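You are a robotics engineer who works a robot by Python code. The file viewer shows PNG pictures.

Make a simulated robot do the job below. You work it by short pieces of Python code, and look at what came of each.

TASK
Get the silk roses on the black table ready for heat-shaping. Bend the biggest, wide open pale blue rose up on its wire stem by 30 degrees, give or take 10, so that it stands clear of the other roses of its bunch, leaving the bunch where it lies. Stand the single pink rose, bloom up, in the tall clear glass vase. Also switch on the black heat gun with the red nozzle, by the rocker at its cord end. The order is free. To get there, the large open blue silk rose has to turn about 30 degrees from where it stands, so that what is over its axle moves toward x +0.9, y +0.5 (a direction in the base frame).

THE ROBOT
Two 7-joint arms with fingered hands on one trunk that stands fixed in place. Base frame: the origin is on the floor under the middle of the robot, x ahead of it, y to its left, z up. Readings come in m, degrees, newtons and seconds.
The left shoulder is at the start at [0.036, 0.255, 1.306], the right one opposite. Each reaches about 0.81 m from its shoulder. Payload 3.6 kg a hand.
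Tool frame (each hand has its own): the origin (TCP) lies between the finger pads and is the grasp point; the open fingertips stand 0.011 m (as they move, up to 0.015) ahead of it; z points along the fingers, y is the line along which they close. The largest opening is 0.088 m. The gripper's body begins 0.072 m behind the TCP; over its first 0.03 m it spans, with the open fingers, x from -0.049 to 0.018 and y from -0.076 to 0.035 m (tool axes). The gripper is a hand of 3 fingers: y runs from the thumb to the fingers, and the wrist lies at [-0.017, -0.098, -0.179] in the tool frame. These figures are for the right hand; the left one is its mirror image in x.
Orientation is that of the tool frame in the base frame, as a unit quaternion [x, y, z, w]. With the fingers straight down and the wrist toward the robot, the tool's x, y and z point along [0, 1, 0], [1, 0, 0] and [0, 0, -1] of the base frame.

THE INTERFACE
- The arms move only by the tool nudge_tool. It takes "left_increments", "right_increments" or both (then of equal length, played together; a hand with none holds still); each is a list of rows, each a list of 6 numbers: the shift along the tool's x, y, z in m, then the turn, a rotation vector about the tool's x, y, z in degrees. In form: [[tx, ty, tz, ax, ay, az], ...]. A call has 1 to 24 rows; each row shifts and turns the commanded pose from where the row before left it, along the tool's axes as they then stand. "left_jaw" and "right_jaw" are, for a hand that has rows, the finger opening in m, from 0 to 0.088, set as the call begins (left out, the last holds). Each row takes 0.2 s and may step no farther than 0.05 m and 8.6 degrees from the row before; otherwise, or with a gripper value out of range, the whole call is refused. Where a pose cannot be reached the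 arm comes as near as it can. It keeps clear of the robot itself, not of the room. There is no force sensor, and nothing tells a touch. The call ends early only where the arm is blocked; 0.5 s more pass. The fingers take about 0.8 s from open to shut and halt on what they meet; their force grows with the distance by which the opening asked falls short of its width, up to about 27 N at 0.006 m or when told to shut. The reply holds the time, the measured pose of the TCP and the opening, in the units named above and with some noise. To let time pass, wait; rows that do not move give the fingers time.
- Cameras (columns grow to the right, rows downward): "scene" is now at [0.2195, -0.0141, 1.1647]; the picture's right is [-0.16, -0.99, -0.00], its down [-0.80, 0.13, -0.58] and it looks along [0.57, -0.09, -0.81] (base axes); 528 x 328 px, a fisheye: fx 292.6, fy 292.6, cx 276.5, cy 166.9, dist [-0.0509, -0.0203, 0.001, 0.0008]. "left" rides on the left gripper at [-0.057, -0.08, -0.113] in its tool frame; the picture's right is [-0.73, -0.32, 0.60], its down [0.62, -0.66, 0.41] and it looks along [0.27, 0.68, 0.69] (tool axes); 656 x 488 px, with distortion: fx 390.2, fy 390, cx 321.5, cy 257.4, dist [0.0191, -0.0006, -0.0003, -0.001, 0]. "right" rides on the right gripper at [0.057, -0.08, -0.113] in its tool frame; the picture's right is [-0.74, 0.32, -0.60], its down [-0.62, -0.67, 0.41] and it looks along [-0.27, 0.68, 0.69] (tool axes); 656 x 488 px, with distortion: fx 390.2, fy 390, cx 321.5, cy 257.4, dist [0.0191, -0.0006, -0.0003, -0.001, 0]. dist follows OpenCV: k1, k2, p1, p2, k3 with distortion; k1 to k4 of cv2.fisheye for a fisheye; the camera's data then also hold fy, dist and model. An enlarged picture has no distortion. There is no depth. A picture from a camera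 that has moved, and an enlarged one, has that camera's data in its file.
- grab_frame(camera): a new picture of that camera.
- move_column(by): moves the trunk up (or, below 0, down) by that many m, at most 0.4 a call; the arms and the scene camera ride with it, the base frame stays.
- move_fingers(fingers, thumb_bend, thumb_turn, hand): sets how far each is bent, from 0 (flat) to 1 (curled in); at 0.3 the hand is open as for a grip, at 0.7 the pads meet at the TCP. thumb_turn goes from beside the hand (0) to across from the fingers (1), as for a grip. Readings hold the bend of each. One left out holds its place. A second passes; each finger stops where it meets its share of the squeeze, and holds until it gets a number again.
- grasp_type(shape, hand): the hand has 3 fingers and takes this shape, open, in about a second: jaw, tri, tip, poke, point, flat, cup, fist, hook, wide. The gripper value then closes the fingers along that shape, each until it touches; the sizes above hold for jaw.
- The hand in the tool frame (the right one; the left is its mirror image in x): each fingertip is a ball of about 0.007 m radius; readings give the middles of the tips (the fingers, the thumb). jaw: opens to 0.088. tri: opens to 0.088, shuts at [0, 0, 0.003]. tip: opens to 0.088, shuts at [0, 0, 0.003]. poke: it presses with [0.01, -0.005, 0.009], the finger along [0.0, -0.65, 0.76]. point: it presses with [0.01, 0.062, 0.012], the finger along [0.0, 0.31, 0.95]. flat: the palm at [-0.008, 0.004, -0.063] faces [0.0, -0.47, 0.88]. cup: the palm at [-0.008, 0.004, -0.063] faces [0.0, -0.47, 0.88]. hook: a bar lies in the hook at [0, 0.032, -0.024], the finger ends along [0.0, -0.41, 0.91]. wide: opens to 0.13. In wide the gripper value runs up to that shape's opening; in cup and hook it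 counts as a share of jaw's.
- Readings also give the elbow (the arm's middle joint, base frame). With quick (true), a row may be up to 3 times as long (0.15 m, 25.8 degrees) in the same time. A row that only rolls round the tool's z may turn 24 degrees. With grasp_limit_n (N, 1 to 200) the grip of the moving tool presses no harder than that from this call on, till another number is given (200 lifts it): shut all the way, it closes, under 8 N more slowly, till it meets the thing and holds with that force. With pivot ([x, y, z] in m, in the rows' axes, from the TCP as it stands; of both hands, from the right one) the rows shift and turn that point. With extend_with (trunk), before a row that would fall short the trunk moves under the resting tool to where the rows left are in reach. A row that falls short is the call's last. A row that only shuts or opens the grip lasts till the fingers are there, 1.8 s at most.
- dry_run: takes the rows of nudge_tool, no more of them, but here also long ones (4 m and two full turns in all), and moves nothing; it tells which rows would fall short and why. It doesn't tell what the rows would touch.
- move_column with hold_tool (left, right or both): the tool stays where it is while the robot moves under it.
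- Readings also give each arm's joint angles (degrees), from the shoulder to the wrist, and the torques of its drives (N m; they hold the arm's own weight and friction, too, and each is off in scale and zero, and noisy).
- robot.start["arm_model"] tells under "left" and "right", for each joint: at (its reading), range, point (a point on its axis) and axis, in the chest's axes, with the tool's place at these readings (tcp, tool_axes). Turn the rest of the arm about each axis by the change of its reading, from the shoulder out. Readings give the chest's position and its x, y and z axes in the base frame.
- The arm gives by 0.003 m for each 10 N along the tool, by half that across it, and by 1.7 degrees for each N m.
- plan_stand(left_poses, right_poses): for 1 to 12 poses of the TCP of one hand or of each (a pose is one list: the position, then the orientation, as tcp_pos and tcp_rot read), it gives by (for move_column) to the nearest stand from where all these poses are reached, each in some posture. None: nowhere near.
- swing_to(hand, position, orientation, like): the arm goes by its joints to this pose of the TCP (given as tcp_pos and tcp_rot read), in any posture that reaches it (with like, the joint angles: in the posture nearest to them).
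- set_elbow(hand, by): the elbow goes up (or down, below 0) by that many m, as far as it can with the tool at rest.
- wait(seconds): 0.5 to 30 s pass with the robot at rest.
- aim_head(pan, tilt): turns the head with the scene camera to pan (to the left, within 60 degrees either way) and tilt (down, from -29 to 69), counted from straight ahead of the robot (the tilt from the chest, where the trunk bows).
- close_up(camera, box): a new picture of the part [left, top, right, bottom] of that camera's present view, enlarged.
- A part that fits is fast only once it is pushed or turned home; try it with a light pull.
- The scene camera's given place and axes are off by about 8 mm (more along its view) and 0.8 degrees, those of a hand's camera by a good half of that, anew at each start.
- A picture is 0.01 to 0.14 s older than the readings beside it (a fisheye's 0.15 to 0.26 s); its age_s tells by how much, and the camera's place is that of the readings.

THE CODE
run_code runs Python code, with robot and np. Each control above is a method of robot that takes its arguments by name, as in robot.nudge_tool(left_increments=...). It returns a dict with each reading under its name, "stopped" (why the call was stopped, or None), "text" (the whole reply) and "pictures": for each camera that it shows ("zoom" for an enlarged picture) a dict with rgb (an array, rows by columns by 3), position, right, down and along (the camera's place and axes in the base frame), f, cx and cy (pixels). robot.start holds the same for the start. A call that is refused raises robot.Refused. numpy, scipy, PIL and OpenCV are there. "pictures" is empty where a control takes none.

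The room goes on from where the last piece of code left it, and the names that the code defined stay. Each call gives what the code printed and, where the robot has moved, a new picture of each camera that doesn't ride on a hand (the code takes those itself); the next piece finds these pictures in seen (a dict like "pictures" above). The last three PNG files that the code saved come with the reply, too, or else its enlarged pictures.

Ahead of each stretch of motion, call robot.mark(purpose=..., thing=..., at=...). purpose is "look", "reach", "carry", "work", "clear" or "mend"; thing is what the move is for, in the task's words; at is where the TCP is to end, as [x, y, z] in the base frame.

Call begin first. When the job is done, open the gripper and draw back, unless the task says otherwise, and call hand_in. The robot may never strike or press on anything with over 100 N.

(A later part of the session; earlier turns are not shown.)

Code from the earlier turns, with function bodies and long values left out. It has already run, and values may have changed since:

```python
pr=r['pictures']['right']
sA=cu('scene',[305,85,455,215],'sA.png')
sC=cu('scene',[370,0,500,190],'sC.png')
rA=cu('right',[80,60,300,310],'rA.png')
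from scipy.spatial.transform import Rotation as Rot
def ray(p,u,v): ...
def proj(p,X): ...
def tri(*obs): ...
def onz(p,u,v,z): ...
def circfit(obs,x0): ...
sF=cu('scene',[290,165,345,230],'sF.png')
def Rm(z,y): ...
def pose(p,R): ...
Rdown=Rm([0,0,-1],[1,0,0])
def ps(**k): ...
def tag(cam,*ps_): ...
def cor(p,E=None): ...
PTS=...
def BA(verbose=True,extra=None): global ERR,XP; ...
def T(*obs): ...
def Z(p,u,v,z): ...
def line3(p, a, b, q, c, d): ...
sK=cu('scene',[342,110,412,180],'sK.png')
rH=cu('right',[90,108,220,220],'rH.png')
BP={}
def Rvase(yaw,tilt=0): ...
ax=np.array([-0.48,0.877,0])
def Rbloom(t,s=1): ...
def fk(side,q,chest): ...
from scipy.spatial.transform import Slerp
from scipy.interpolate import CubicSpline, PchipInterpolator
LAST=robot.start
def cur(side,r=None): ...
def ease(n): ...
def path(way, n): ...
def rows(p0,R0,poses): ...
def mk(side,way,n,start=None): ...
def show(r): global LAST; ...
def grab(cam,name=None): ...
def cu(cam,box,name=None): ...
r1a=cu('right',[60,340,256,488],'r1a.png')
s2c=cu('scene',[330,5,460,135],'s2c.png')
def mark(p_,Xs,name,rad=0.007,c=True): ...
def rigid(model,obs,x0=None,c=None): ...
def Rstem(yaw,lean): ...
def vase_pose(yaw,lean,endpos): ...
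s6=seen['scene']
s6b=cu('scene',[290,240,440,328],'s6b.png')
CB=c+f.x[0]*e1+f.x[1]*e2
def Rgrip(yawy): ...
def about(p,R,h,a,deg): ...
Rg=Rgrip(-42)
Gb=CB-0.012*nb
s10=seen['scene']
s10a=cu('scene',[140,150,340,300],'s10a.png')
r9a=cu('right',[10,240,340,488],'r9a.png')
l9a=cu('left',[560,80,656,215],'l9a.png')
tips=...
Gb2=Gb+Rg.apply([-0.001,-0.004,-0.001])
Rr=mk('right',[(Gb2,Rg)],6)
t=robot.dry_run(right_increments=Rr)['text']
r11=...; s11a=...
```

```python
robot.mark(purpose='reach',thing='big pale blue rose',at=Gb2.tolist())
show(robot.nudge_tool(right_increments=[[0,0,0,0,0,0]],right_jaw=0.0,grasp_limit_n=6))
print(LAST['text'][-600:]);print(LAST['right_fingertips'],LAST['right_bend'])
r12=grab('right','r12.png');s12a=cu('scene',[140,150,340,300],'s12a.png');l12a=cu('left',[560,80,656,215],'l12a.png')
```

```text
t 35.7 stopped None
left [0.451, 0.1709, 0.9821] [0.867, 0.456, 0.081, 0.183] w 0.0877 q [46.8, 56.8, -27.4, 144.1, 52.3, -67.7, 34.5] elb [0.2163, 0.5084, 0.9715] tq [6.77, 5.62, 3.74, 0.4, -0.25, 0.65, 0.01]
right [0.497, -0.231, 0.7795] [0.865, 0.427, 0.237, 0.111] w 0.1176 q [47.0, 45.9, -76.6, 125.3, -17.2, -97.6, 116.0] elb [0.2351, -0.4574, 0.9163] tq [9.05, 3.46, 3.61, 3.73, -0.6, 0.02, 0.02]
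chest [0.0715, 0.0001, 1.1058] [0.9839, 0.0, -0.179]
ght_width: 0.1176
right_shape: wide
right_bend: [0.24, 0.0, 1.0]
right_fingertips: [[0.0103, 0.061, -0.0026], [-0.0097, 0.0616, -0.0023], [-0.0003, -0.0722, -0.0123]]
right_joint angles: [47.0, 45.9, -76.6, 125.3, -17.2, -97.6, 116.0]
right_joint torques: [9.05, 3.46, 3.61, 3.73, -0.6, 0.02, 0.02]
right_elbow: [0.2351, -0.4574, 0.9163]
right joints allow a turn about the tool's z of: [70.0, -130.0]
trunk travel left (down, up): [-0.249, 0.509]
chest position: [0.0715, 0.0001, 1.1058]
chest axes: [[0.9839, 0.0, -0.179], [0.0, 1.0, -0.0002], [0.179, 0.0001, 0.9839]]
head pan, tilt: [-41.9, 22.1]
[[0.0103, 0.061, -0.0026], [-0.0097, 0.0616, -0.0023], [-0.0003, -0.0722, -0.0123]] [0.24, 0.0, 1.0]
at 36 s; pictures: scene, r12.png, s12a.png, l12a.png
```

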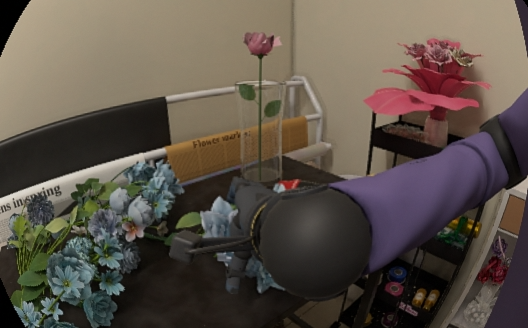

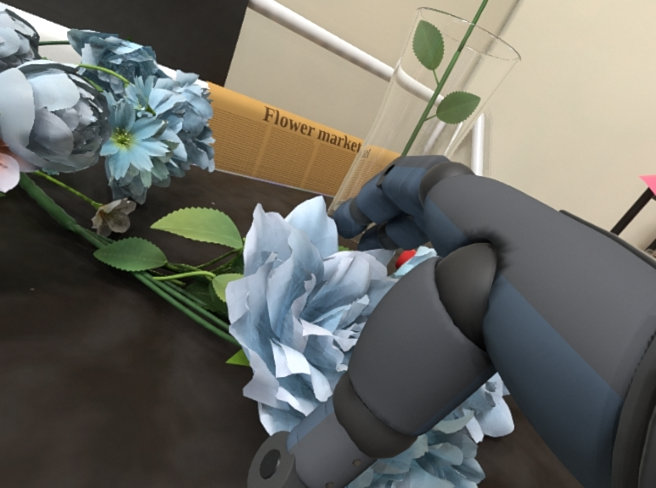

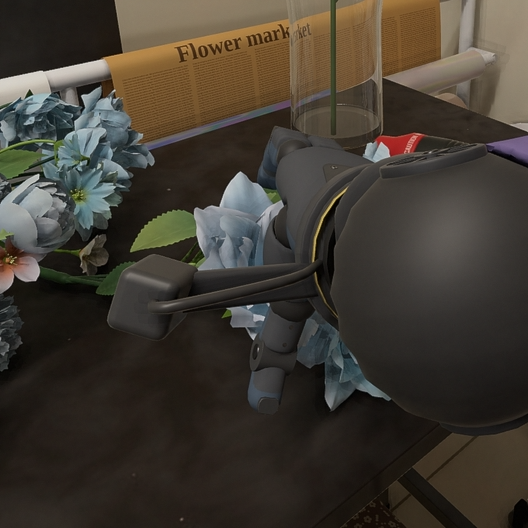

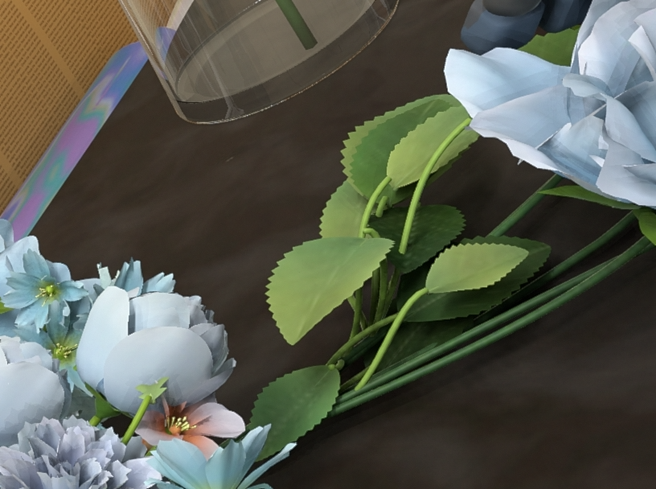

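```python
J=XP['junction']+np.array([0.003,0.001,0.001])
pg0,Rg0=cur('right')
def arc(p,R,h,a,deg,n): return [about(p,R,h,a,deg*s) for s in ease(n)]
PP=arc(pg0,Rg0,J,ax,12,6)
robot.mark(purpose='work',thing='big pale blue rose',at=about(pg0,Rg0,J,ax,30)[0].tolist())
show(robot.nudge_tool(right_increments=rows(pg0,Rg0,PP)))
print(LAST['right_fingertips'],LAST['right_bend'])
r13=grab('right','r13.png');s13a=cu('scene',[140,150,340,300],'s13a.png');l13a=cu('left',[560,80,656,215],'l13a.png')
```

```text
t 37.4 stopped None
left [0.451, 0.1709, 0.982] [0.867, 0.456, 0.081, 0.183] w 0.0877 q [46.5, 56.8, -27.4, 144.0, 52.0, -67.5, 34.4] elb [0.2151, 0.5071, 0.9721] tq [7.28, 6.06, 3.98, 0.67, -0.26, 0.63, 0.01]
right [0.5089, -0.222, 0.8092] [0.877, 0.445, 0.138, 0.116] w 0.0871 q [54.7, 41.5, -72.9, 124.9, -2.6, -106.5, 103.3] elb [0.2708, -0.4404, 0.9303] tq [10.89, 1.69, 4.35, 3.31, -0.65, -0.1, -0.02]
chest [0.0712, -0.0, 1.1062] [0.984, 0.0, -0.1779]
[[0.0097, 0.0456, 0.0044], [-0.0097, 0.0465, 0.0036], [0.0005, -0.0586, -0.0021]] [0.35, 0.13, 0.99]
at 38 s; pictures: scene, r13.png, s13a.png, l13a.png
```

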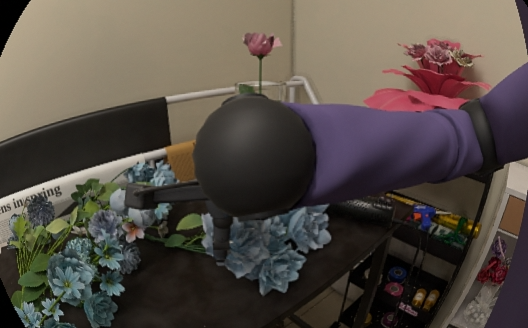

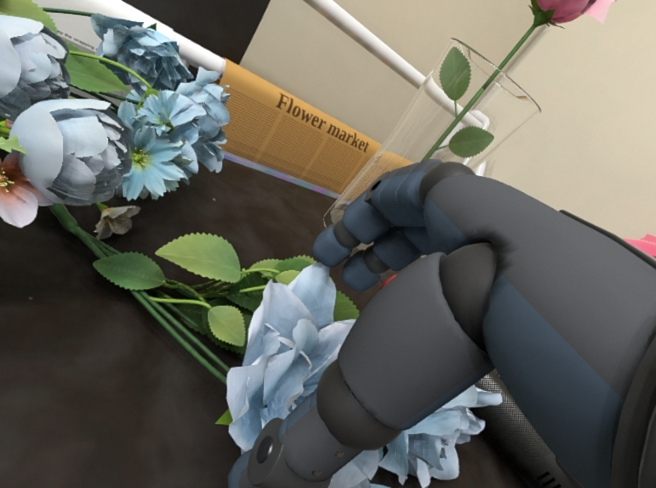

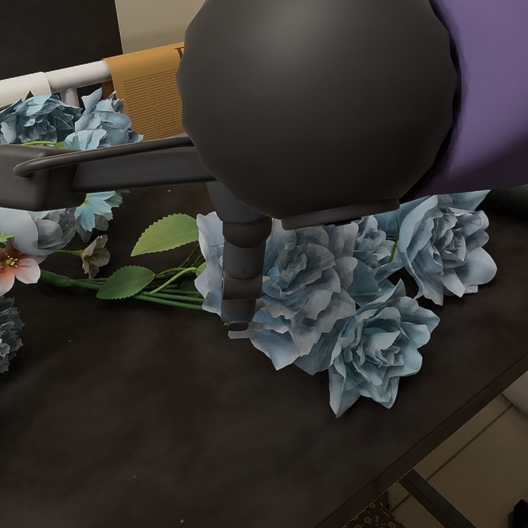

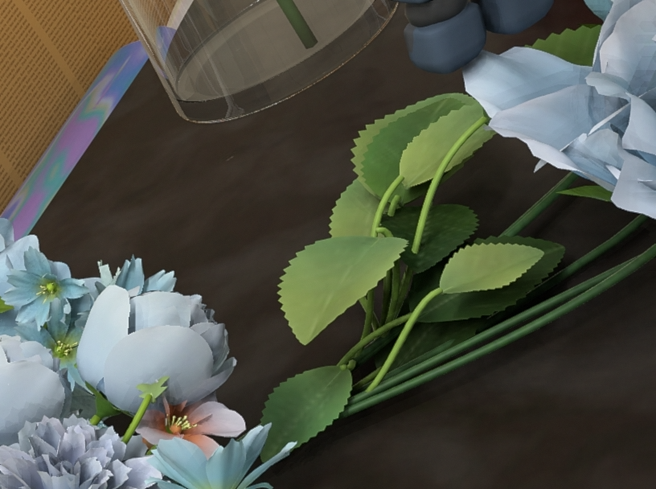

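```python
s13b=cu('scene',[195,220,295,300],'s13b.png')
print('dark petal',T((s2c,262,416),(sK,180,507)),T((s2c,262,416),(rH,160,424)),T((s10a,311,371),(sK,180,507)))
print('sepal',T((s10a,222,318),(sK,54,354)),T((r11,231,355),(s11a,224,317)))
BM={k:XP[k].copy() for k in('petalA','petalB','petalC','petalE','petalE3','petalF','bc','bin1','bin2')}
print('now A',T((s13a,197,214),(r13,270,281)),'B',T((l13a,466,68),(r13,320,262)),'E3',T((s13a,231,337),(r13,238,450)))
print('junction',T((r13,72,229),(s13a,70,284)),'leaftip',T((r13,154,251),(s13a,130,256),(l13a,304,344)))
for k in BM: print(k,BM[k])
p,R=cur('right');print([p+R.apply(t) for t in LAST['right_fingertips']])
# front stem in 3D, before the touch
print(line3(s2c,(130,305),(205,322),l9a,(560,298),(650,240)))
```

```text
dark petal (array([ 0.456 , -0.2267,  0.7371]), [0.0001, 0.0001]) (array([ 0.4554, -0.2257,  0.7384]), [0.0005, 0.0005]) (array([ 0.456 , -0.2259,  0.7375]), [0.0006, 0.0006])
sepal (array([ 0.4923, -0.1962,  0.7658]), [0.0, 0.0]) (array([ 0.5093, -0.206 ,  0.7498]), [0.0005, 0.0005])
now A (array([ 0.533 , -0.2081,  0.8055]), [0.0002, 0.0002]) B (array([ 0.5376, -0.2298,  0.8153]), [0.0016, 0.0016]) E3 (array([ 0.4833, -0.1982,  0.7627]), [0.0034, 0.0034])
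junction (array([ 0.6392, -0.1606,  0.7212]), [0.002, 0.002]) leaftip (array([ 0.5871, -0.1856,  0.7601]), [0.0022, 0.0014, 0.001])
petalA [ 0.5274 -0.2051  0.8126]
petalB [ 0.5438 -0.2432  0.8139]
petalC [ 0.5153 -0.2757  0.8065]
petalE [ 0.4984 -0.1883  0.7975]
petalE3 [ 0.4695 -0.1895  0.7799]
petalF [ 0.4526 -0.2025  0.7606]
bc [ 0.4729 -0.2244  0.7898]
bin1 [ 0.4753 -0.2062  0.7963]
bin2 [ 0.4669 -0.1979  0.7888]
[array([ 0.5501, -0.2408,  0.8213]), array([ 0.5395, -0.257 ,  0.8197]), array([ 0.4646, -0.1876,  0.7921])]
[array([ 0.555 , -0.2083,  0.7288]), array([ 0.5205, -0.2291,  0.7397])]
at 38 s; pictures: s13b.png
```

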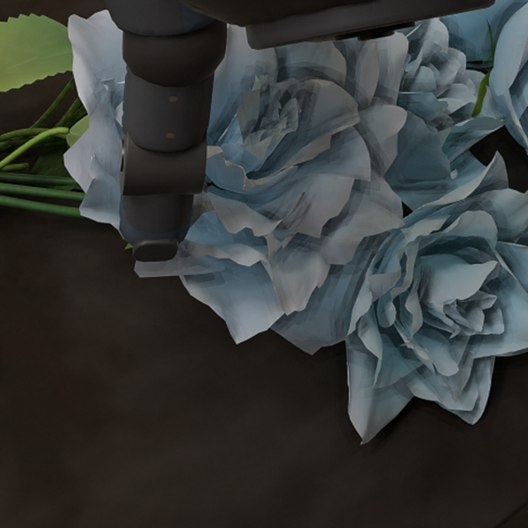

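```python
def Rscoop(yaw,pitch):
    a=np.radians(yaw);b=np.radians(pitch);z=np.array([np.cos(a)*np.cos(b),np.sin(a)*np.cos(b),-np.sin(b)]);return Rm(z,[0,0,-1])
Rs=Rscoop(-72,8);FT=np.array([0,0.0513,0.003])
tipT=np.array([0.484,-0.218,0.7305]);zh=Rs.apply([0,0,1])*[1,1,0];zh/=np.linalg.norm(zh)
preL=tipT-0.075*zh+[0,0,0.014]-Rs.apply(FT)
pL,RL0=cur('left');pR,RR0=cur('right')
h=np.array([-0.083,0.479,0.874])
def roll_path(R0,R1,h,sign):
    h0,h1=R0.apply(h),R1.apply(h);c=np.cross(h0,h1);sw=c/np.linalg.norm(c)*np.arccos(h0@h1/(h@h))
    tw=((Rot.from_rotvec(sw)*R0).inv()*R1).as_rotvec()@h/np.linalg.norm(h)
    if np.sign(tw)!=sign: tw+=sign*2*np.pi
    print('swing',np.degrees(np.linalg.norm(sw)),'twist',np.degrees(tw))
    return lambda s:Rot.from_rotvec(sw*s)*R0*Rot.from_rotvec(h/np.linalg.norm(h)*tw*s)
F=roll_path(RL0,Rs,h,-1);print(F(0.5).as_matrix().T,(F(1).inv()*Rs).magnitude())
def Rtilt(yaw,t): return Rot.from_euler('z',yaw,degrees=True)*Rot.from_euler('y',-t,degrees=True)*Rdown
Rp=Rtilt(18,22);pP=np.array([0.455,-0.375,0.865])
def campose(side,p,R):
    s=1 if side=='right' else -1;q=dict(pr);q['cam']=side
    A=np.array([[-0.74,0.32,-0.60],[-0.62,-0.67,0.41],[-0.27,0.68,0.69]]) if s==1 else np.array([[-0.73,-0.32,0.60],[0.62,-0.66,0.41],[0.27,0.68,0.69]])
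    q['position']=p+R.apply([0.057*s,-0.08,-0.113]);q['right'],q['down'],q['along']=R.apply(A);return q
print(proj(campose('right',pP,Rp),np.array([CB,about(CB,Rg,J,ax,30)[0],[0.436,-0.257,0.755],tipT,[0.429,-0.49,0.768]])))
print(proj(campose('left',preL,Rs),np.array([CB,tipT,J])))
n=24;s=np.arange(1,n+1)/n;s=0.7*s+0.3*s*s*(3-2*s)
fp=PchipInterpolator([0,0.35,0.72,1],np.array([pL,[0.475,0.07,0.95],[0.468,-0.075,0.875],preL]))
PL=[(fp(t),F(t)) for t in s];Lr=rows(pL,RL0,PL);a=np.array(Lr);print(np.linalg.norm(a[:,:3],axis=1).max(),np.linalg.norm(a[:,3:],axis=1).max())
S=Slerp([0,1],Rot.concatenate([RR0,Rp]))
PR=[(pR,RR0)]*2+path([(pR,RR0),(pR+RR0.apply([0,0,-0.045]),S(0.04)),(np.array([0.475,-0.30,0.875]),S(0.55)),(pP,Rp)],14);PR+=[PR[-1]]*(n-len(PR));Rr=rows(pR,RR0,PR)
a=np.array(Rr);print(np.linalg.norm(a[:,:3],axis=1).max(),np.linalg.norm(a[:,3:],axis=1).max())
for (p,R),(p2,R2) in list(zip(PL,PR))[::3]+[(PL[-1],PR[-1])]: print(p,'fing',p+R.apply(FT),'th',p+R.apply([0,-0.052,0]),'wr',p+R.apply([0.017,-0.098,-0.179]),'| Rcam',p2+R2.apply([0.057,-0.08,-0.113]))
print(robot.dry_run(left_increments=Lr,right_increments=Rr)['text'])
GL=tipT-Rs.apply(FT)
print(robot.dry_run(left_increments=rows(pL,RL0,PL[3::4]+[(GL,Rs),about(GL,Rs,J,ax,17),about(GL,Rs,J,ax,35)]))['text'])
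```

```text
swing 19.112632891513034 twist -156.13639702060854
[[-0.4128  0.5368 -0.7358]
 [ 0.9108  0.235  -0.3396]
 [-0.0094 -0.8103 -0.5859]] 1.2836437983267209e-15
[[ 71.7214 184.5751]
 [164.2402  62.9023]
 [-43.8218 292.9318]
 [ -5.6548 240.6747]
 [333.6681 709.9064]]
[[435.9295 383.3103]
 [371.3404 298.4675]
 [611.0026  86.7095]]
0.022715308217674157 7.530473382832673
0.022418147142407047 5.544563586877487
[0.4544 0.1634 0.9807] fing [0.4963 0.1389 0.9973] th [0.4127 0.1875 0.961 ] wr [0.3359 0.2732 1.1066] | Rcam [ 0.4422 -0.1204  0.8967]
[0.465  0.1348 0.9732] fing [0.5125 0.1198 0.9854] th [0.4172 0.1488 0.958 ] wr [0.3518 0.2498 1.0993] | Rcam [ 0.4284 -0.1183  0.9286]
[0.4732 0.0971 0.9602] fing [0.5243 0.0927 0.9636] th [0.4216 0.0999 0.9543] wr [0.3664 0.218  1.0864] | Rcam [ 0.3962 -0.1514  0.9498]
[0.4747 0.0505 0.9422] fing [0.525  0.0555 0.9328] th [0.4238 0.0432 0.9497] wr [0.3751 0.1775 1.0682] | Rcam [ 0.3644 -0.2374  0.9541]
[ 0.4721 -0.0086  0.9149] fing [0.5161 0.0026 0.8909] th [ 0.4275 -0.0226  0.9377] wr [0.3801 0.1245 1.0404] | Rcam [ 0.339  -0.311   0.9478]
[ 0.4687 -0.0646  0.8824] fing [ 0.5017 -0.0514  0.8453] th [ 0.4354 -0.0809  0.9189] wr [0.3843 0.0743 1.0071] | Rcam [ 0.3266 -0.3568  0.9398]
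[ 0.466  -0.1053  0.8492] fing [ 0.4854 -0.0939  0.803 ] th [ 0.4467 -0.1198  0.8953] wr [0.389  0.0386 0.9729] | Rcam [ 0.3266 -0.3568  0.9398]
[ 0.4635 -0.1358  0.8157] fing [ 0.4697 -0.1286  0.7652] th [ 0.458  -0.146   0.8664] wr [0.3931 0.0123 0.9384] | Rcam [ 0.3266 -0.3568  0.9398]
[ 0.4621 -0.1506  0.7957] fing [ 0.4608 -0.1467  0.7445] th [ 0.4643 -0.1575  0.8472] wr [ 0.3954 -0.0003  0.9177] | Rcam [ 0.3266 -0.3568  0.9398]
every row is in reach
left fingertips at the last pose, as now bent (base frame): [[0.469, -0.142, 0.745], [0.45, -0.148, 0.745], [0.464, -0.157, 0.846]]
right fingertips at the last pose, as now bent (base frame): [[0.485, -0.355, 0.876], [0.491, -0.374, 0.876], [0.406, -0.391, 0.845]]
left hand would fall short: row 7, 8, 9 (row 7: the arm would meet the robot's body; short by 0.029 m and 0.0 degrees; another posture of the arm reaches the last pose; with extend_with the robot looks for a place from which the rows are in reach)
left fingertips at the last pose, as now bent (base frame): [[0.518, -0.2, 0.817], [0.502, -0.204, 0.829], [0.565, -0.186, 0.907]]
at 38 s; pictures: scene
```

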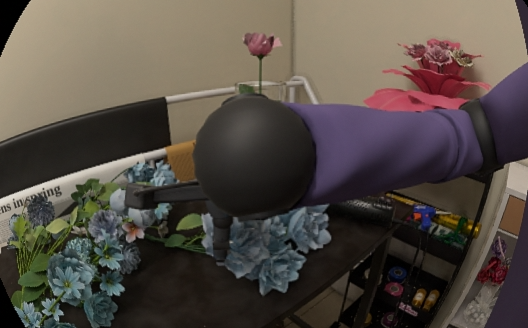

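```python
for yawL in (-72,-62):
    Rs_=Rscoop(yawL,8);GL_=tipT-Rs_.apply(FT)
    LL=PL[3::4]+[(GL_,Rs_),about(GL_,Rs_,J,ax,17),about(GL_,Rs_,J,ax,35)]
    RRr=PR[3::4]+[PR[-1]]*3
    print(yawL,robot.dry_run(left_increments=rows(pL,RL0,LL),right_increments=rows(pR,RR0,RRr))['text'])
```

```text
-72 every row is in reach
left fingertips at the last pose, as now bent (base frame): [[0.518, -0.2, 0.817], [0.502, -0.204, 0.829], [0.565, -0.186, 0.907]]
right fingertips at the last pose, as now bent (base frame): [[0.485, -0.355, 0.876], [0.491, -0.374, 0.876], [0.406, -0.391, 0.845]]
-62 left hand would fall short: row 7, 8, 9 (row 7: the arm would meet the robot's body; short by 0.015 m and 2.0 degrees; another posture of the arm reaches the last pose; with extend_with the robot looks for a place from which the rows are in reach)
left fingertips at the last pose, as now bent (base frame): [[0.517, -0.198, 0.817], [0.503, -0.206, 0.829], [0.567, -0.185, 0.906]]
right fingertips at the last pose, as now bent (base frame): [[0.485, -0.355, 0.876], [0.491, -0.374, 0.876], [0.406, -0.391, 0.845]]
at 38 s; pictures: scene
```

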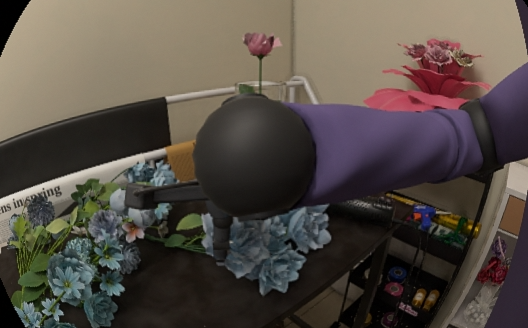

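```python
print('paper flower tip',T((sC,415,258),(s6,398,181)))
print('shelf corner',T((sC,416,291),(s6,405,207)))
for z in (0.8,0.85,0.9): print(z,[Z(s6,u,v,z) for u,v in((405,207),(520,228),(430,196))])
Rp=Rtilt(30,20);pP=np.array([0.455,-0.37,0.865])
print(proj(campose('right',pP,Rp),np.array([CB,about(CB,Rg,J,ax,30)[0],[0.436,-0.257,0.755],tipT,[0.474,-0.349,0.755]])))
print('wrist',pP+Rp.apply([-0.017,-0.098,-0.179]))
```

```text
paper flower tip (array([ 0.5729, -0.6365,  0.9002]), [0.0007, 0.0007])
shelf corner (array([ 0.6709, -0.8681,  0.7736]), [0.0031, 0.0031])
0.8 [array([ 0.6229, -0.7823,  0.8   ]), array([ 0.2639, -0.8232,  0.8   ]), array([ 0.6232, -0.9667,  0.8   ])]
0.85 [array([ 0.5382, -0.6196,  0.85  ]), array([ 0.2606, -0.6512,  0.85  ]), array([ 0.5384, -0.7622,  0.85  ])]
0.9 [array([ 0.4535, -0.4569,  0.9   ]), array([ 0.2573, -0.4792,  0.9   ]), array([ 0.4537, -0.5577,  0.9   ])]
[[135.594  194.9969]
 [228.5939  95.7844]
 [ 25.0204 276.1175]
 [ 68.0296 240.1366]
 [179.0158 398.1229]]
wrist [ 0.3307 -0.4614  0.9997]
at 38 s; pictures: none, as the robot has not moved
```

```python
Rs=Rscoop(-75,8);zh=Rs.apply([0,0,1])*[1,1,0];zh/=np.linalg.norm(zh)
preL=tipT-0.075*zh+[0,0,0.014]-Rs.apply(FT)
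F=roll_path(RL0,Rs,h,-1)
fp=PchipInterpolator([0,0.35,0.72,1],np.array([pL,[0.475,0.07,0.95],[0.470,-0.075,0.875],preL]))
PL=[(fp(t),F(t)) for t in s];Lr=rows(pL,RL0,PL)
S=Slerp([0,1],Rot.concatenate([RR0,Rp]))
PR=[(pR,RR0)]*2+path([(pR,RR0),(pR+RR0.apply([0,0,-0.045]),S(0.04)),(np.array([0.475,-0.30,0.875]),S(0.55)),(pP,Rp)],15);PR+=[PR[-1]]*(n-len(PR));Rr=rows(pR,RR0,PR)
t=robot.dry_run(left_increments=Lr,right_increments=Rr)['text'];print(t)
if 'every row' in t:
    robot.mark(purpose='mend',thing='big pale blue rose: slipped from the grip, come under it with the left hand',at=(tipT-Rs.apply(FT)).tolist())
    show(robot.nudge_tool(left_increments=Lr,right_increments=Rr,right_jaw=0.12))
    l14=grab('left','l14.png');r14=grab('right','r14.png');print(LAST['left_fingertips'])
```

```text
swing 21.473691418097385 twist -154.2629072643592
every row is in reach
left fingertips at the last pose, as now bent (base frame): [[0.473, -0.142, 0.745], [0.454, -0.147, 0.745], [0.467, -0.156, 0.847]]
right fingertips at the last pose, as now bent (base frame): [[0.48, -0.345, 0.874], [0.49, -0.362, 0.875], [0.41, -0.396, 0.847]]
t 44.3 stopped None
left [0.4642, -0.1495, 0.7964] [-0.098, 0.749, -0.65, 0.087] w 0.0877 q [36.3, -0.6, -50.6, 96.7, 35.2, -70.0, 161.5] elb [0.2421, 0.2303, 0.8335] tq [8.01, -4.2, 1.52, 4.21, 0.13, 0.57, -0.1]
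right [0.4546, -0.3719, 0.8649] [0.496, 0.851, 0.149, 0.087] w 0.1201 q [35.1, 98.9, -52.0, 124.5, 71.8, -6.6, 9.9] elb [0.0935, -0.5661, 1.1372] tq [5.91, 9.7, 4.99, 1.23, -0.12, 0.7, 0.07]
chest [0.0703, -0.001, 1.1073] [0.9841, 0.0002, -0.1775]
[[-0.0101, 0.0511, 0.0038], [0.0097, 0.0515, 0.0025], [-0.0004, -0.0505, 0.0009]]
at 44 s; pictures: scene, l14.png, r14.png
```

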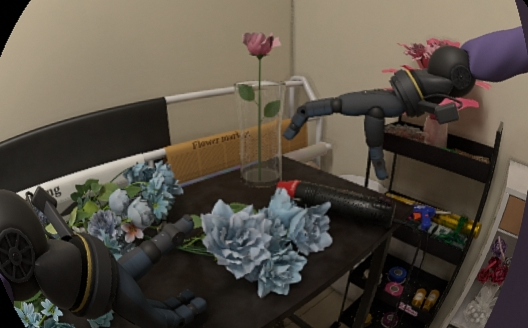

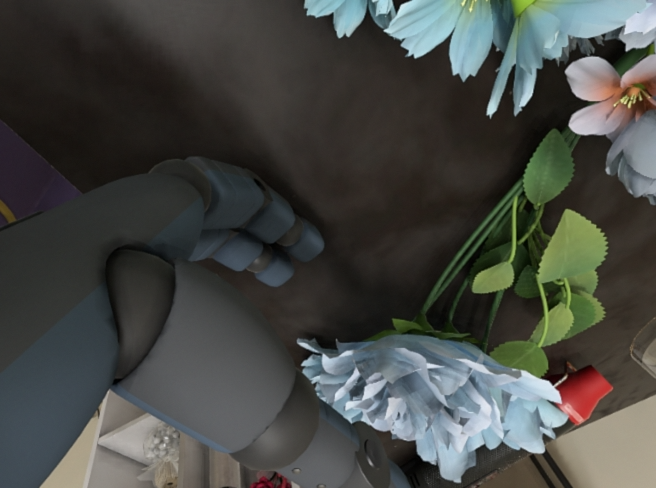

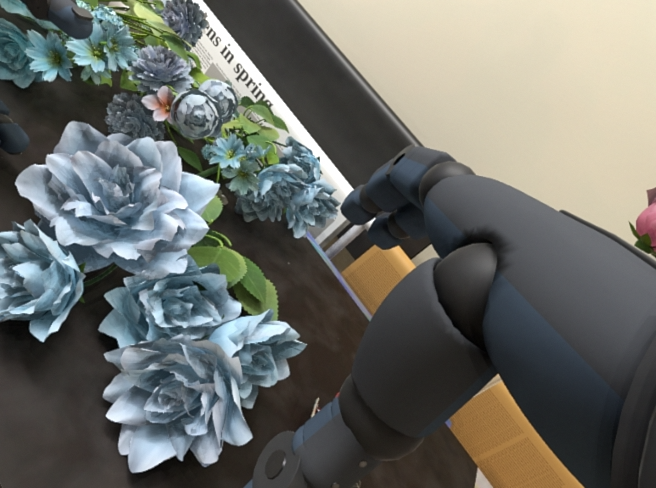

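```python
s14a=cu('scene',[140,150,340,300],'s14a.png');l14a=cu('left',[270,220,580,488],'l14a.png');r14a=cu('right',[0,100,290,320],'r14a.png')
s14b=cu('scene',[150,190,310,328])
```

```text
at 44 s; pictures: s14a.png, l14a.png, r14a.png
```

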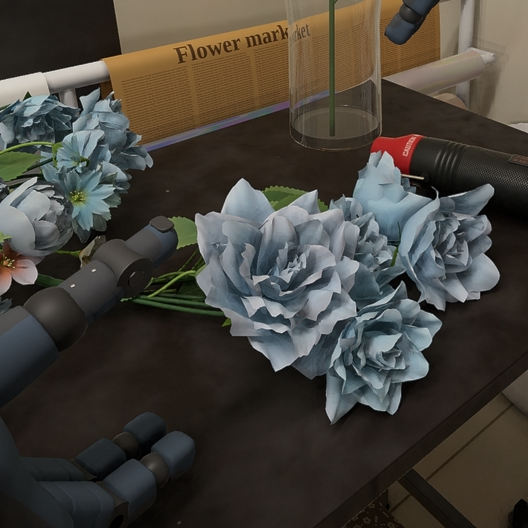

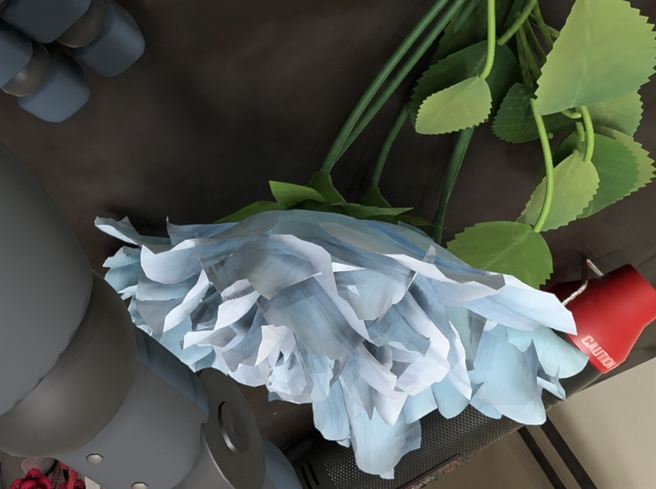

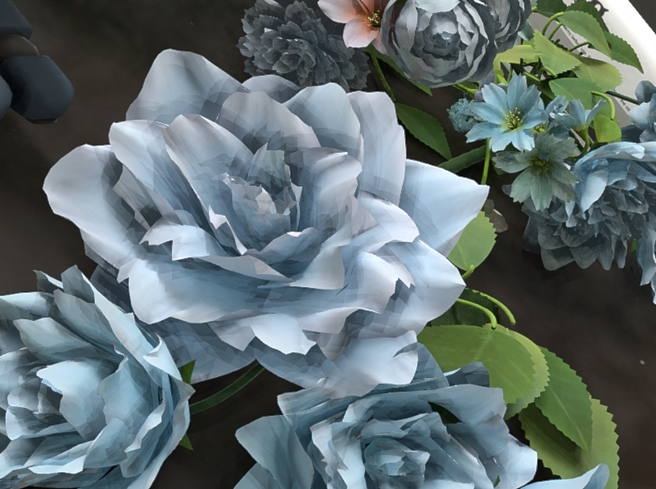

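```python
BM['dark']=np.array([0.456,-0.2262,0.7376])
x,B14=rigid(BM,[('petalA',s14a,197,213),('petalB',s14a,241,178),('petalC',s14a,318,190),('petalF',s14a,276,371),('petalE3',s14a,231,335),('dark',s14a,311,379),('petalB',r14a,488,187),('petalC',r14a,466,286),('petalA',r14a,385,93),('petalF',r14a,44,187),('petalB',l14a,577,335)])
print(x[:3],np.degrees(x[3:]),np.degrees(x[3:])@ax)
for k in B14: print(k,B14[k],proj(cor(l14a),B14[k])[0])
print('stem',line3(l14a,(385,75),(325,172),s14a,(140,302),(222,316)))
print('sepal',T((l14a,270,181),(s14a,222,324)))
print('junction',T((l14,571,135),(s14a,70,284)))
Rs_now=cur('left')[1];xs=Rs.apply([1,0,0])
tips=[tipT+0.01*xs,tipT-0.01*xs]
pl_,Rl_=cur('left');now=[pl_+Rl_.apply(t) for t in LAST['left_fingertips']]
mark(l14a,tips+now,'m1.png');mark(s14a,tips+now,'m2.png');mark(r14a,tips+now,'m3.png')
```

```text
res mrad [ 1.   2.4  2.9  0.3  3.7  0.7  1.3  3.2  0.3  8.2 18.2]
[-0.0038  0.0007 -0.0009] [ 1.247  -0.659  -0.0556] -1.1764652753737763
petalA [ 0.5233 -0.205   0.8124] [484.8849 292.6234]
petalB [ 0.5397 -0.2431  0.8131] [563.9829 334.114 ]
petalC [ 0.5112 -0.2755  0.8046] [459.5618 395.8428]
petalE [ 0.4945 -0.1878  0.7973] [319.4644 258.8348]
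petalE3 [ 0.4658 -0.1886  0.7793] [188.0194 253.7036]
petalF [ 0.4491 -0.2011  0.7595] [133.6925 245.9455]
bc [ 0.4691 -0.2237  0.7885] [256.8365 337.3124]
bin1 [ 0.4714 -0.2057  0.7954] [251.9764 328.3414]
bin2 [ 0.4631 -0.1972  0.788 ] [201.0954 302.5966]
dark [ 0.4528 -0.2244  0.7361] [157.4738 219.8148]
stem [array([ 0.501 , -0.0598,  0.869 ]), array([ 0.4965, -0.0488,  0.8798])]
sepal (array([ 0.4922, -0.1974,  0.7632]), [0.0006, 0.0006])
junction (array([ 0.5949, -0.1543,  0.7525]), [0.0012, 0.0012])
at 44 s; pictures: m1.png, m2.png, m3.png
```

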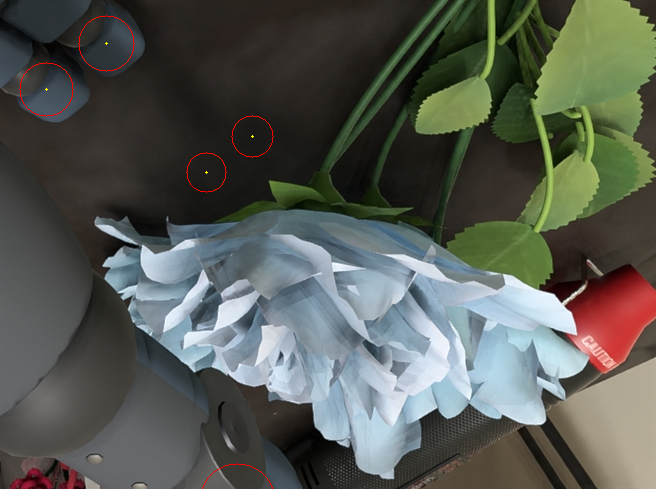

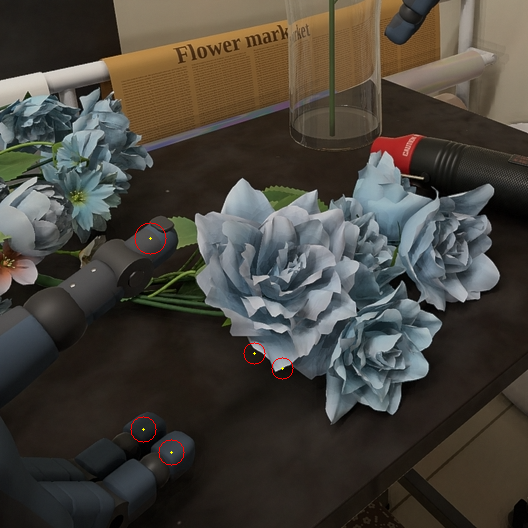

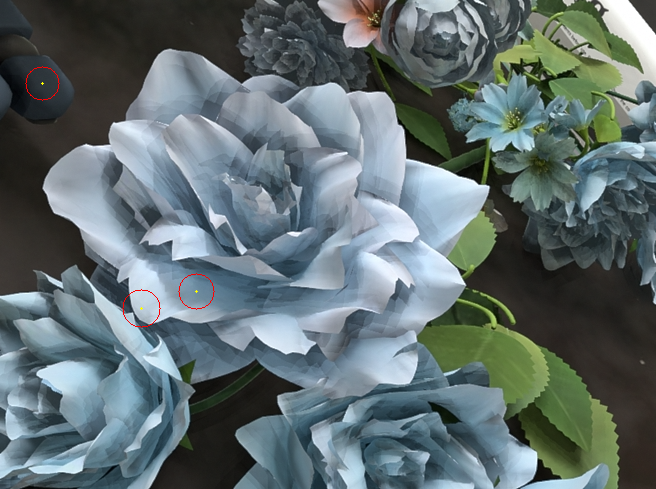

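```python
tipT=np.array([0.483,-0.227,0.730]);GL=tipT-Rs.apply(FT)
Lr=mk('left',[(GL-0.04*zh+[0,0,0.002],Rs),(GL,Rs)],8)
t=robot.dry_run(left_increments=Lr)['text'];print(t)
if 'every row' in t:
    robot.mark(purpose='reach',thing='big pale blue rose',at=GL.tolist())
    show(robot.nudge_tool(left_increments=Lr))
    l15=grab('left','l15.png');r15a=cu('right',[0,100,290,320],'r15a.png');s15a=cu('scene',[140,150,340,300],'s15a.png')
    print(LAST['left_fingertips'])
```

```text
left max step 0.0138 0.06
every row is in reach
left fingertips at the last pose, as now bent (base frame): [[0.493, -0.224, 0.73], [0.474, -0.229, 0.73], [0.487, -0.238, 0.831]]
t 46.1 stopped None
left [0.4834, -0.2303, 0.7822] [-0.1, 0.747, -0.651, 0.084] w 0.0877 q [53.0, -7.3, -68.2, 75.3, 42.8, -53.3, 172.3] elb [0.3039, 0.1873, 0.889] tq [10.03, -4.84, 3.11, 3.95, 0.02, 0.47, -0.08]
right [0.4537, -0.3714, 0.8664] [0.496, 0.851, 0.149, 0.087] w 0.1201 q [35.4, 99.0, -52.0, 124.6, 71.6, -6.8, 10.2] elb [0.0907, -0.566, 1.1346] tq [5.48, 9.71, 5.0, 1.14, -0.07, 0.62, 0.05]
chest [0.07, -0.002, 1.1063] [0.984, 0.0004, -0.1783]
[[-0.0101, 0.0511, 0.0038], [0.0097, 0.0515, 0.0025], [-0.0004, -0.0505, 0.0009]]
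at 46 s; pictures: scene, l15.png, r15a.png, s15a.png
```

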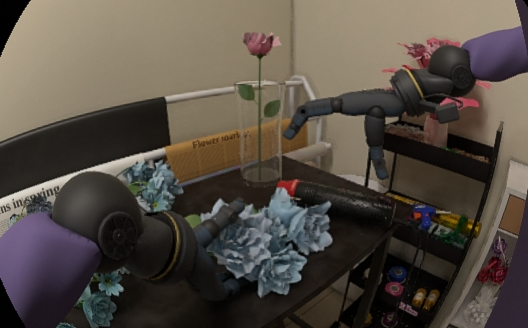

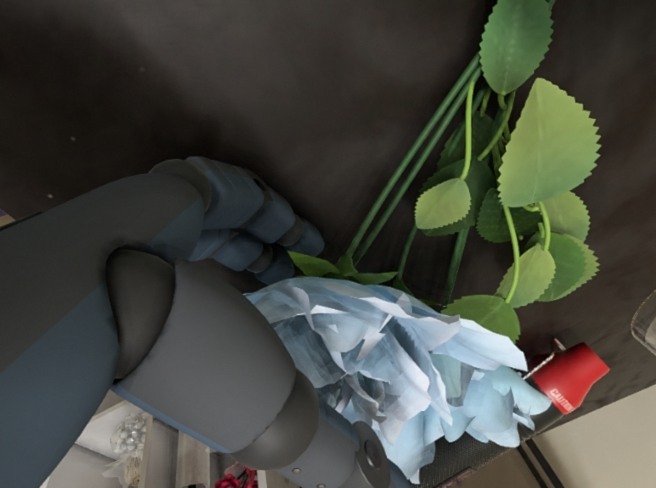

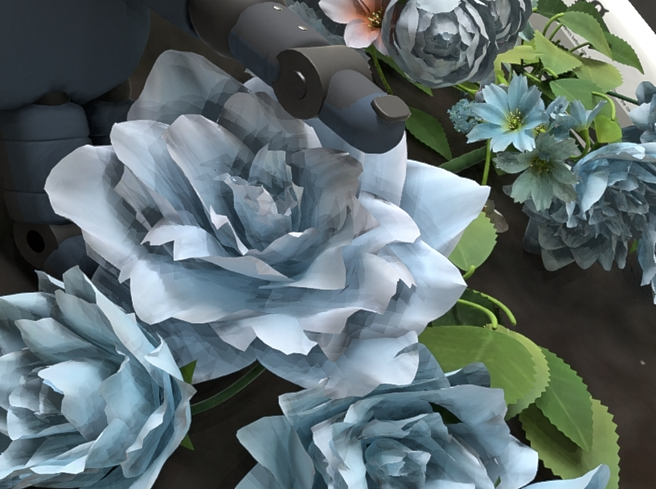

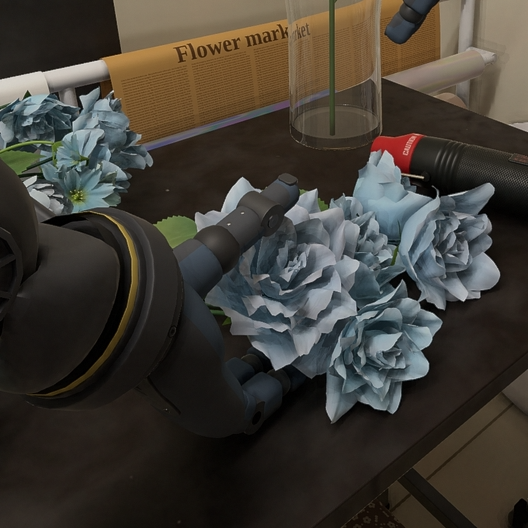

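```python
J=XP['junction']+np.array([-0.002,0.001,0.001])
pl0,Rl0=cur('left');C0=pl0+Rl0.apply(FT)+np.array([0,0,0.004])
def scoop(deg): return pl0+(about(C0,Rl0,J,ax,deg)[0]-C0),Rl0
PP=[scoop(14*t) for t in ease(7)]
t=robot.dry_run(left_increments=rows(pl0,Rl0,PP+[scoop(24),scoop(36)]))['text'];print(t)
if 'every row' in t:
    robot.mark(purpose='work',thing='big pale blue rose',at=scoop(32)[0].tolist())
    show(robot.nudge_tool(left_increments=rows(pl0,Rl0,PP)))
    l16=grab('left','l16.png');r16=grab('right','r16.png');s16a=cu('scene',[140,150,340,300],'s16a.png')
```

```text
every row is in reach
left fingertips at the last pose, as now bent (base frame): [[0.524, -0.207, 0.824], [0.505, -0.212, 0.824], [0.518, -0.221, 0.926]]
t 47.8 stopped None
left [0.4907, -0.227, 0.8196] [-0.1, 0.748, -0.651, 0.084] w 0.0878 q [54.5, -7.3, -64.5, 79.6, 43.0, -59.6, 173.1] elb [0.3105, 0.1882, 0.8943] tq [10.63, -4.78, 3.22, 3.92, 0.08, 0.61, -0.07]
right [0.4538, -0.3713, 0.8664] [0.496, 0.851, 0.149, 0.087] w 0.1201 q [35.4, 98.9, -52.1, 124.5, 71.4, -6.8, 10.3] elb [0.0907, -0.566, 1.1346] tq [5.27, 9.38, 5.02, 1.06, -0.05, 0.66, 0.05]
chest [0.0713, -0.0015, 1.1073] [0.9841, 0.0003, -0.1777]
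at 48 s; pictures: scene, l16.png, r16.png, s16a.png
```

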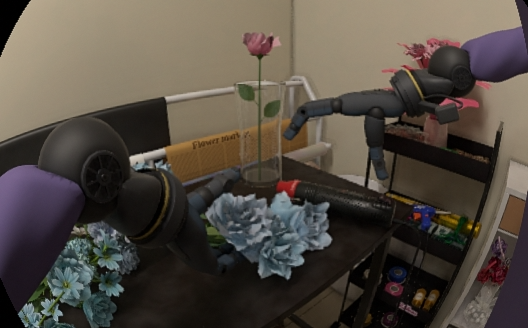

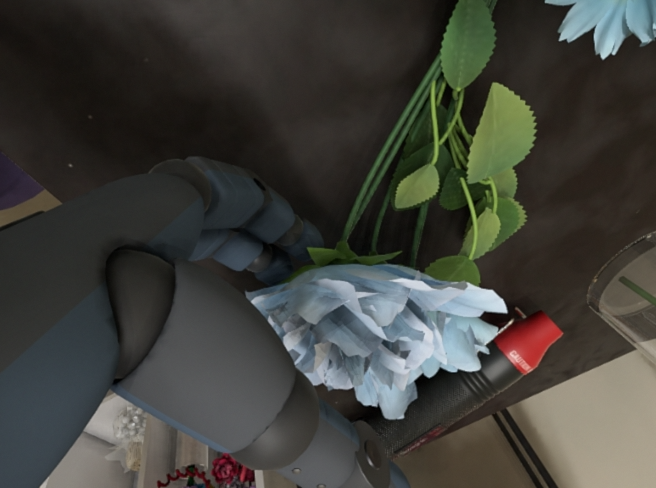

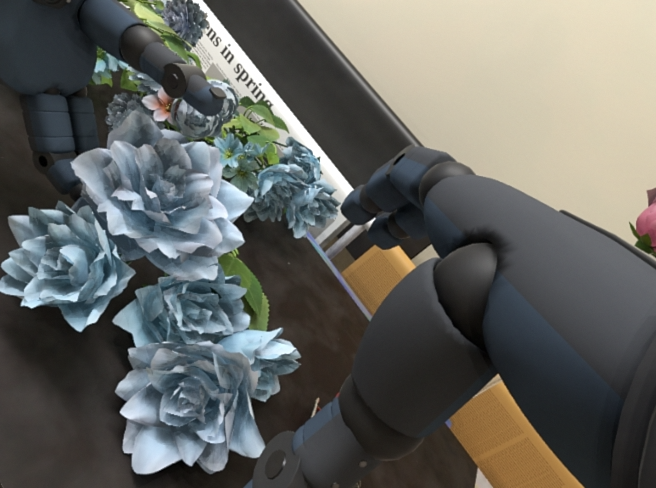

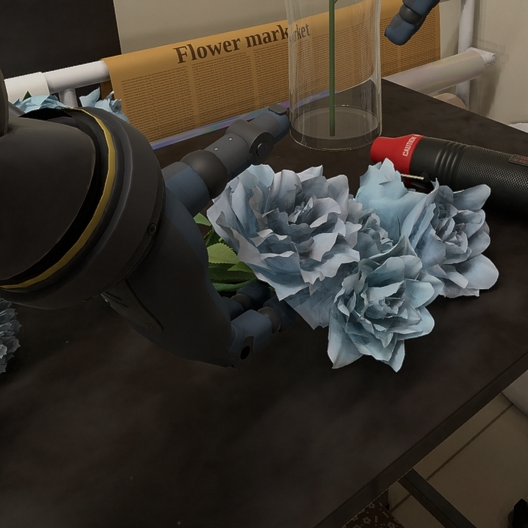

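```python
s16b=cu('scene',[225,190,335,290],'s16b.png');r16a=cu('right',[0,180,200,340],'r16a.png')
r16b=cu('right',[0,100,330,488]);l16a=cu('left',[230,0,560,420],'l16a.png')
```

```text
at 48 s; pictures: s16b.png, r16a.png, l16a.png
```

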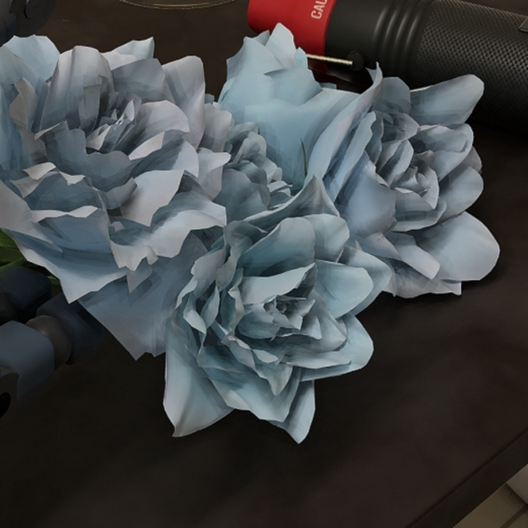

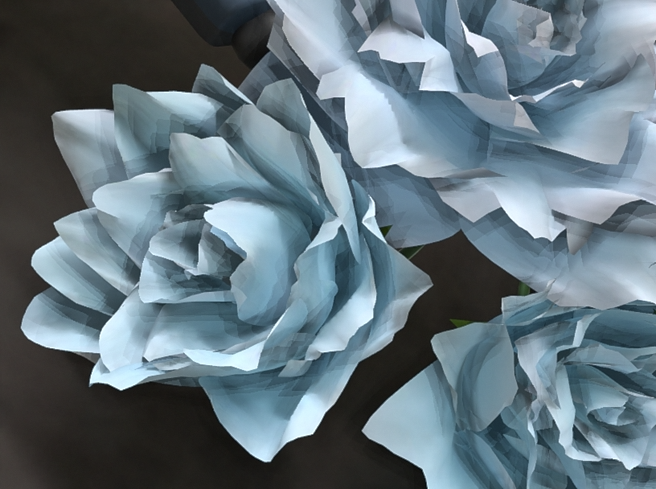

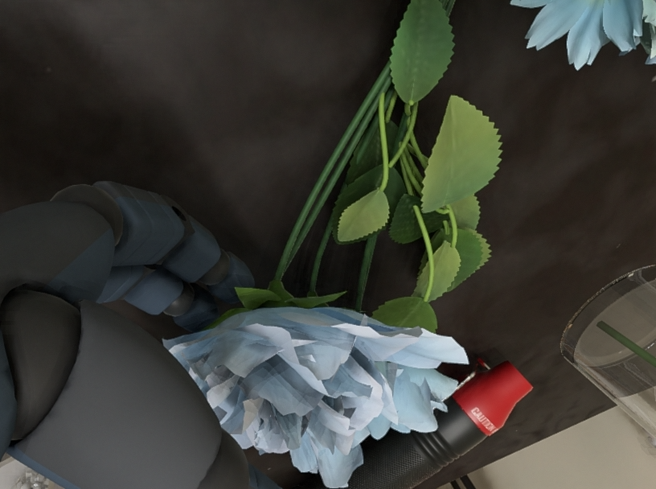

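```python
R2={}
for k,(a,b) in {'t1':((173,437),(53,113)),'t2':((299,443),(22,328)),'t3':((373,355),(92,385)),'t4':((391,270),(268,462)),'t5':((315,176),(431,284)),'c':((277,307),(185,265)),'tl':((197,262),(292,80)),'tl2':((224,228),(358,262)),'i1':((247,270),(205,212)),'i2':((314,262),(240,318)),'G':((175,257),(360,166)),'H':((225,210),(550,240)),'l1':((185,305),(113,85)),'u':((346,225),(312,358))}.items():
    X,e=T((s16b,*a),(r16a,*b));R2[k]=X;print(k,X,e)
x,B16=rigid(BM,[('petalA',s16a,224,184),('petalB',s16a,266,165),('petalF',s16a,281,300),('dark',s16a,314,329),('petalC',s16b,199,57),('petalB',r16,253,199),('petalC',r16,245,239),('petalF',r16,71,163),('petalB',l16a,468,362)])
print(x[:3],np.degrees(x[3:]),np.degrees(x[3:])@ax)
for k in B16: print(k,B16[k])
print('orig tip',XP['r2tip'])
```

```text
t1 [ 0.4358 -0.2246  0.7563] [0.0006, 0.0006]
t2 [ 0.4241 -0.2577  0.7406] [0.0001, 0.0001]
t3 [ 0.4199 -0.2809  0.7589] [0.0001, 0.0001]
t4 [ 0.4341 -0.304   0.7657] [0.0006, 0.0006]
t5 [ 0.4548 -0.2928  0.7926] [0.0001, 0.0001]
c [ 0.439  -0.266   0.7684] [0.0027, 0.0027]
tl [ 0.4529 -0.2467  0.7896] [0.0017, 0.0017]
tl2 [ 0.4662 -0.2723  0.7738] [0.0048, 0.0048]
i1 [ 0.4431 -0.2609  0.7782] [0.0053, 0.0053]
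i2 [ 0.4395 -0.2809  0.7744] [0.0034, 0.0034]
G [ 0.4705 -0.2545  0.7753] [0.0001, 0.0001]
H [ 0.4871 -0.2824  0.7779] [0.0082, 0.0082]
l1 [ 0.4383 -0.2363  0.7823] [0.006, 0.006]
u [ 0.4415 -0.2942  0.7801] [0.0023, 0.0023]
res mrad [34.8 28.9  2.3  2.4 36.4  6.9 10.5  4.8 24.9]
[ 0.0112 -0.0158  0.0186] [10.1964  9.6036 -1.8153] 3.5281091412743346
petalA [ 0.5425 -0.226   0.8257]
petalB [ 0.5571 -0.264   0.8176]
petalC [ 0.5263 -0.2942  0.8096]
petalE [ 0.5122 -0.2063  0.8189]
petalE3 [ 0.4808 -0.2039  0.8064]
petalF [ 0.4604 -0.2129  0.7883]
bc [ 0.4842 -0.24    0.8094]
bin1 [ 0.4884 -0.2234  0.8185]
bin2 [ 0.4793 -0.2137  0.814 ]
dark [ 0.4589 -0.2322  0.7613]
orig tip [ 0.4339 -0.2214  0.7274]
at 48 s; pictures: none, as the robot has not moved
```

```python
robot.mark(purpose='reach',thing='bunch of blue roses: hold it down',at=[0.44,-0.262,0.80])
show(robot.grasp_type(shape='poke',hand='right'));print(LAST['right_fingertips'],LAST['right_bend'])
PK=np.array(LAST['right_fingertips'][0])
Rh=Rtilt(35,45)
tipH=np.array([0.439,-0.264,0.812])
pH=tipH-Rh.apply(PK)
for t_ in LAST['right_fingertips']: print(pH+Rh.apply(t_))
Rr=mk('right',[([0.437,-0.31,0.85],Slerp([0,1],Rot.concatenate([cur('right')[1],Rh]))(0.6)),(pH,Rh)],9)
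print(robot.dry_run(right_increments=Rr+rows(pH,Rh,[(pH+[0,0.008,-0.05],Rh)]))['text'])
r17=grab('right','r17.png')
```

```text
t 49.4 stopped None
left [0.4907, -0.227, 0.8196] [-0.099, 0.748, -0.651, 0.083] w 0.0878 q [54.5, -7.3, -64.5, 79.6, 43.0, -59.6, 173.1] elb [0.3105, 0.1882, 0.8943] tq [10.37, -5.1, 3.16, 3.79, 0.05, 0.62, -0.08]
right [0.4537, -0.3713, 0.8664] [0.496, 0.851, 0.149, 0.087] w 0.0 q [35.4, 98.9, -52.1, 124.5, 71.4, -6.8, 10.3] elb [0.0907, -0.566, 1.1346] tq [5.17, 9.39, 4.92, 1.08, -0.01, 0.59, 0.05]
chest [0.0713, -0.0015, 1.1073] [0.9841, 0.0003, -0.1777]
[[0.0099, 0.0061, 0.0058], [-0.0101, 0.0062, 0.0064], [0.0293, 0.0439, -0.0363]] [0.69, 0.82, 0.16]
[ 0.439 -0.264  0.812]
[ 0.4509 -0.2801  0.8116]
[ 0.4254 -0.2499  0.8685]
right max step 0.016 3.77
every row is in reach
right fingertips at the last pose, as now bent (base frame): [[0.44, -0.255, 0.76], [0.451, -0.272, 0.76], [0.426, -0.241, 0.817]]
at 49 s; pictures: scene, r17.png
```

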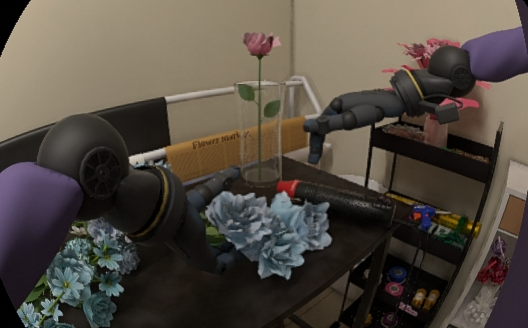

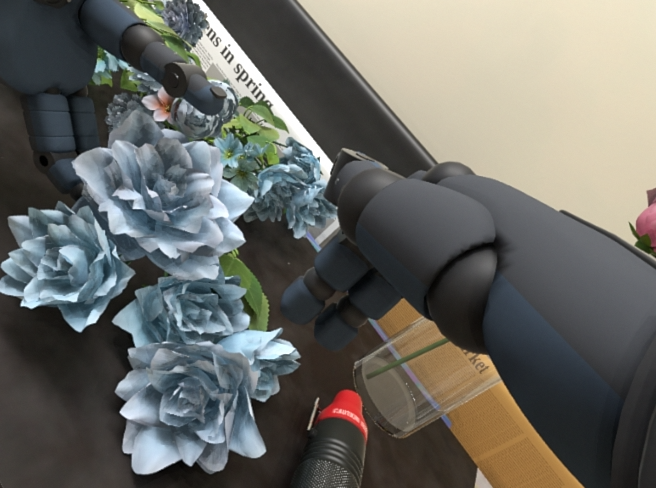

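```python
Rh=Rtilt(30,42);PK2=np.array([0,0.006,0.006])
pH=np.array([0.440,-0.268,0.812])-Rh.apply(PK2)
Rr=mk('right',[([0.441,-0.305,0.848],Slerp([0,1],Rot.concatenate([cur('right')[1],Rh]))(0.65)),(pH,Rh)],9)
t=robot.dry_run(right_increments=Rr)['text'];print(t)
if 'every row' in t:
    show(robot.nudge_tool(right_increments=Rr))
    r18=grab('right','r18.png');s18b=cu('scene',[225,190,335,290],'s18b.png');l18=grab('left','l18.png')
```

```text
right max step 0.0165 3.35
every row is in reach
right fingertips at the last pose, as now bent (base frame): [[0.436, -0.259, 0.811], [0.446, -0.276, 0.811], [0.426, -0.242, 0.867]]
t 52.5 stopped None
left [0.4908, -0.2272, 0.8197] [-0.099, 0.748, -0.651, 0.083] w 0.0878 q [54.6, -7.5, -64.2, 80.1, 42.7, -60.2, 173.3] elb [0.3095, 0.1892, 0.8927] tq [10.57, -5.2, 2.94, 3.88, 0.05, 0.61, -0.09]
right [0.4328, -0.2702, 0.8112] [0.465, 0.81, 0.31, 0.178] w 0.0 q [93.4, 81.6, -136.3, 128.5, -75.6, -39.0, 138.8] elb [0.1487, -0.5575, 1.0715] tq [6.45, 1.59, 3.6, 3.11, -0.3, -0.57, 0.03]
chest [0.0711, -0.0013, 1.1046] [0.9836, 0.0003, -0.1805]
at 53 s; pictures: scene, r18.png, s18b.png, l18.png
```

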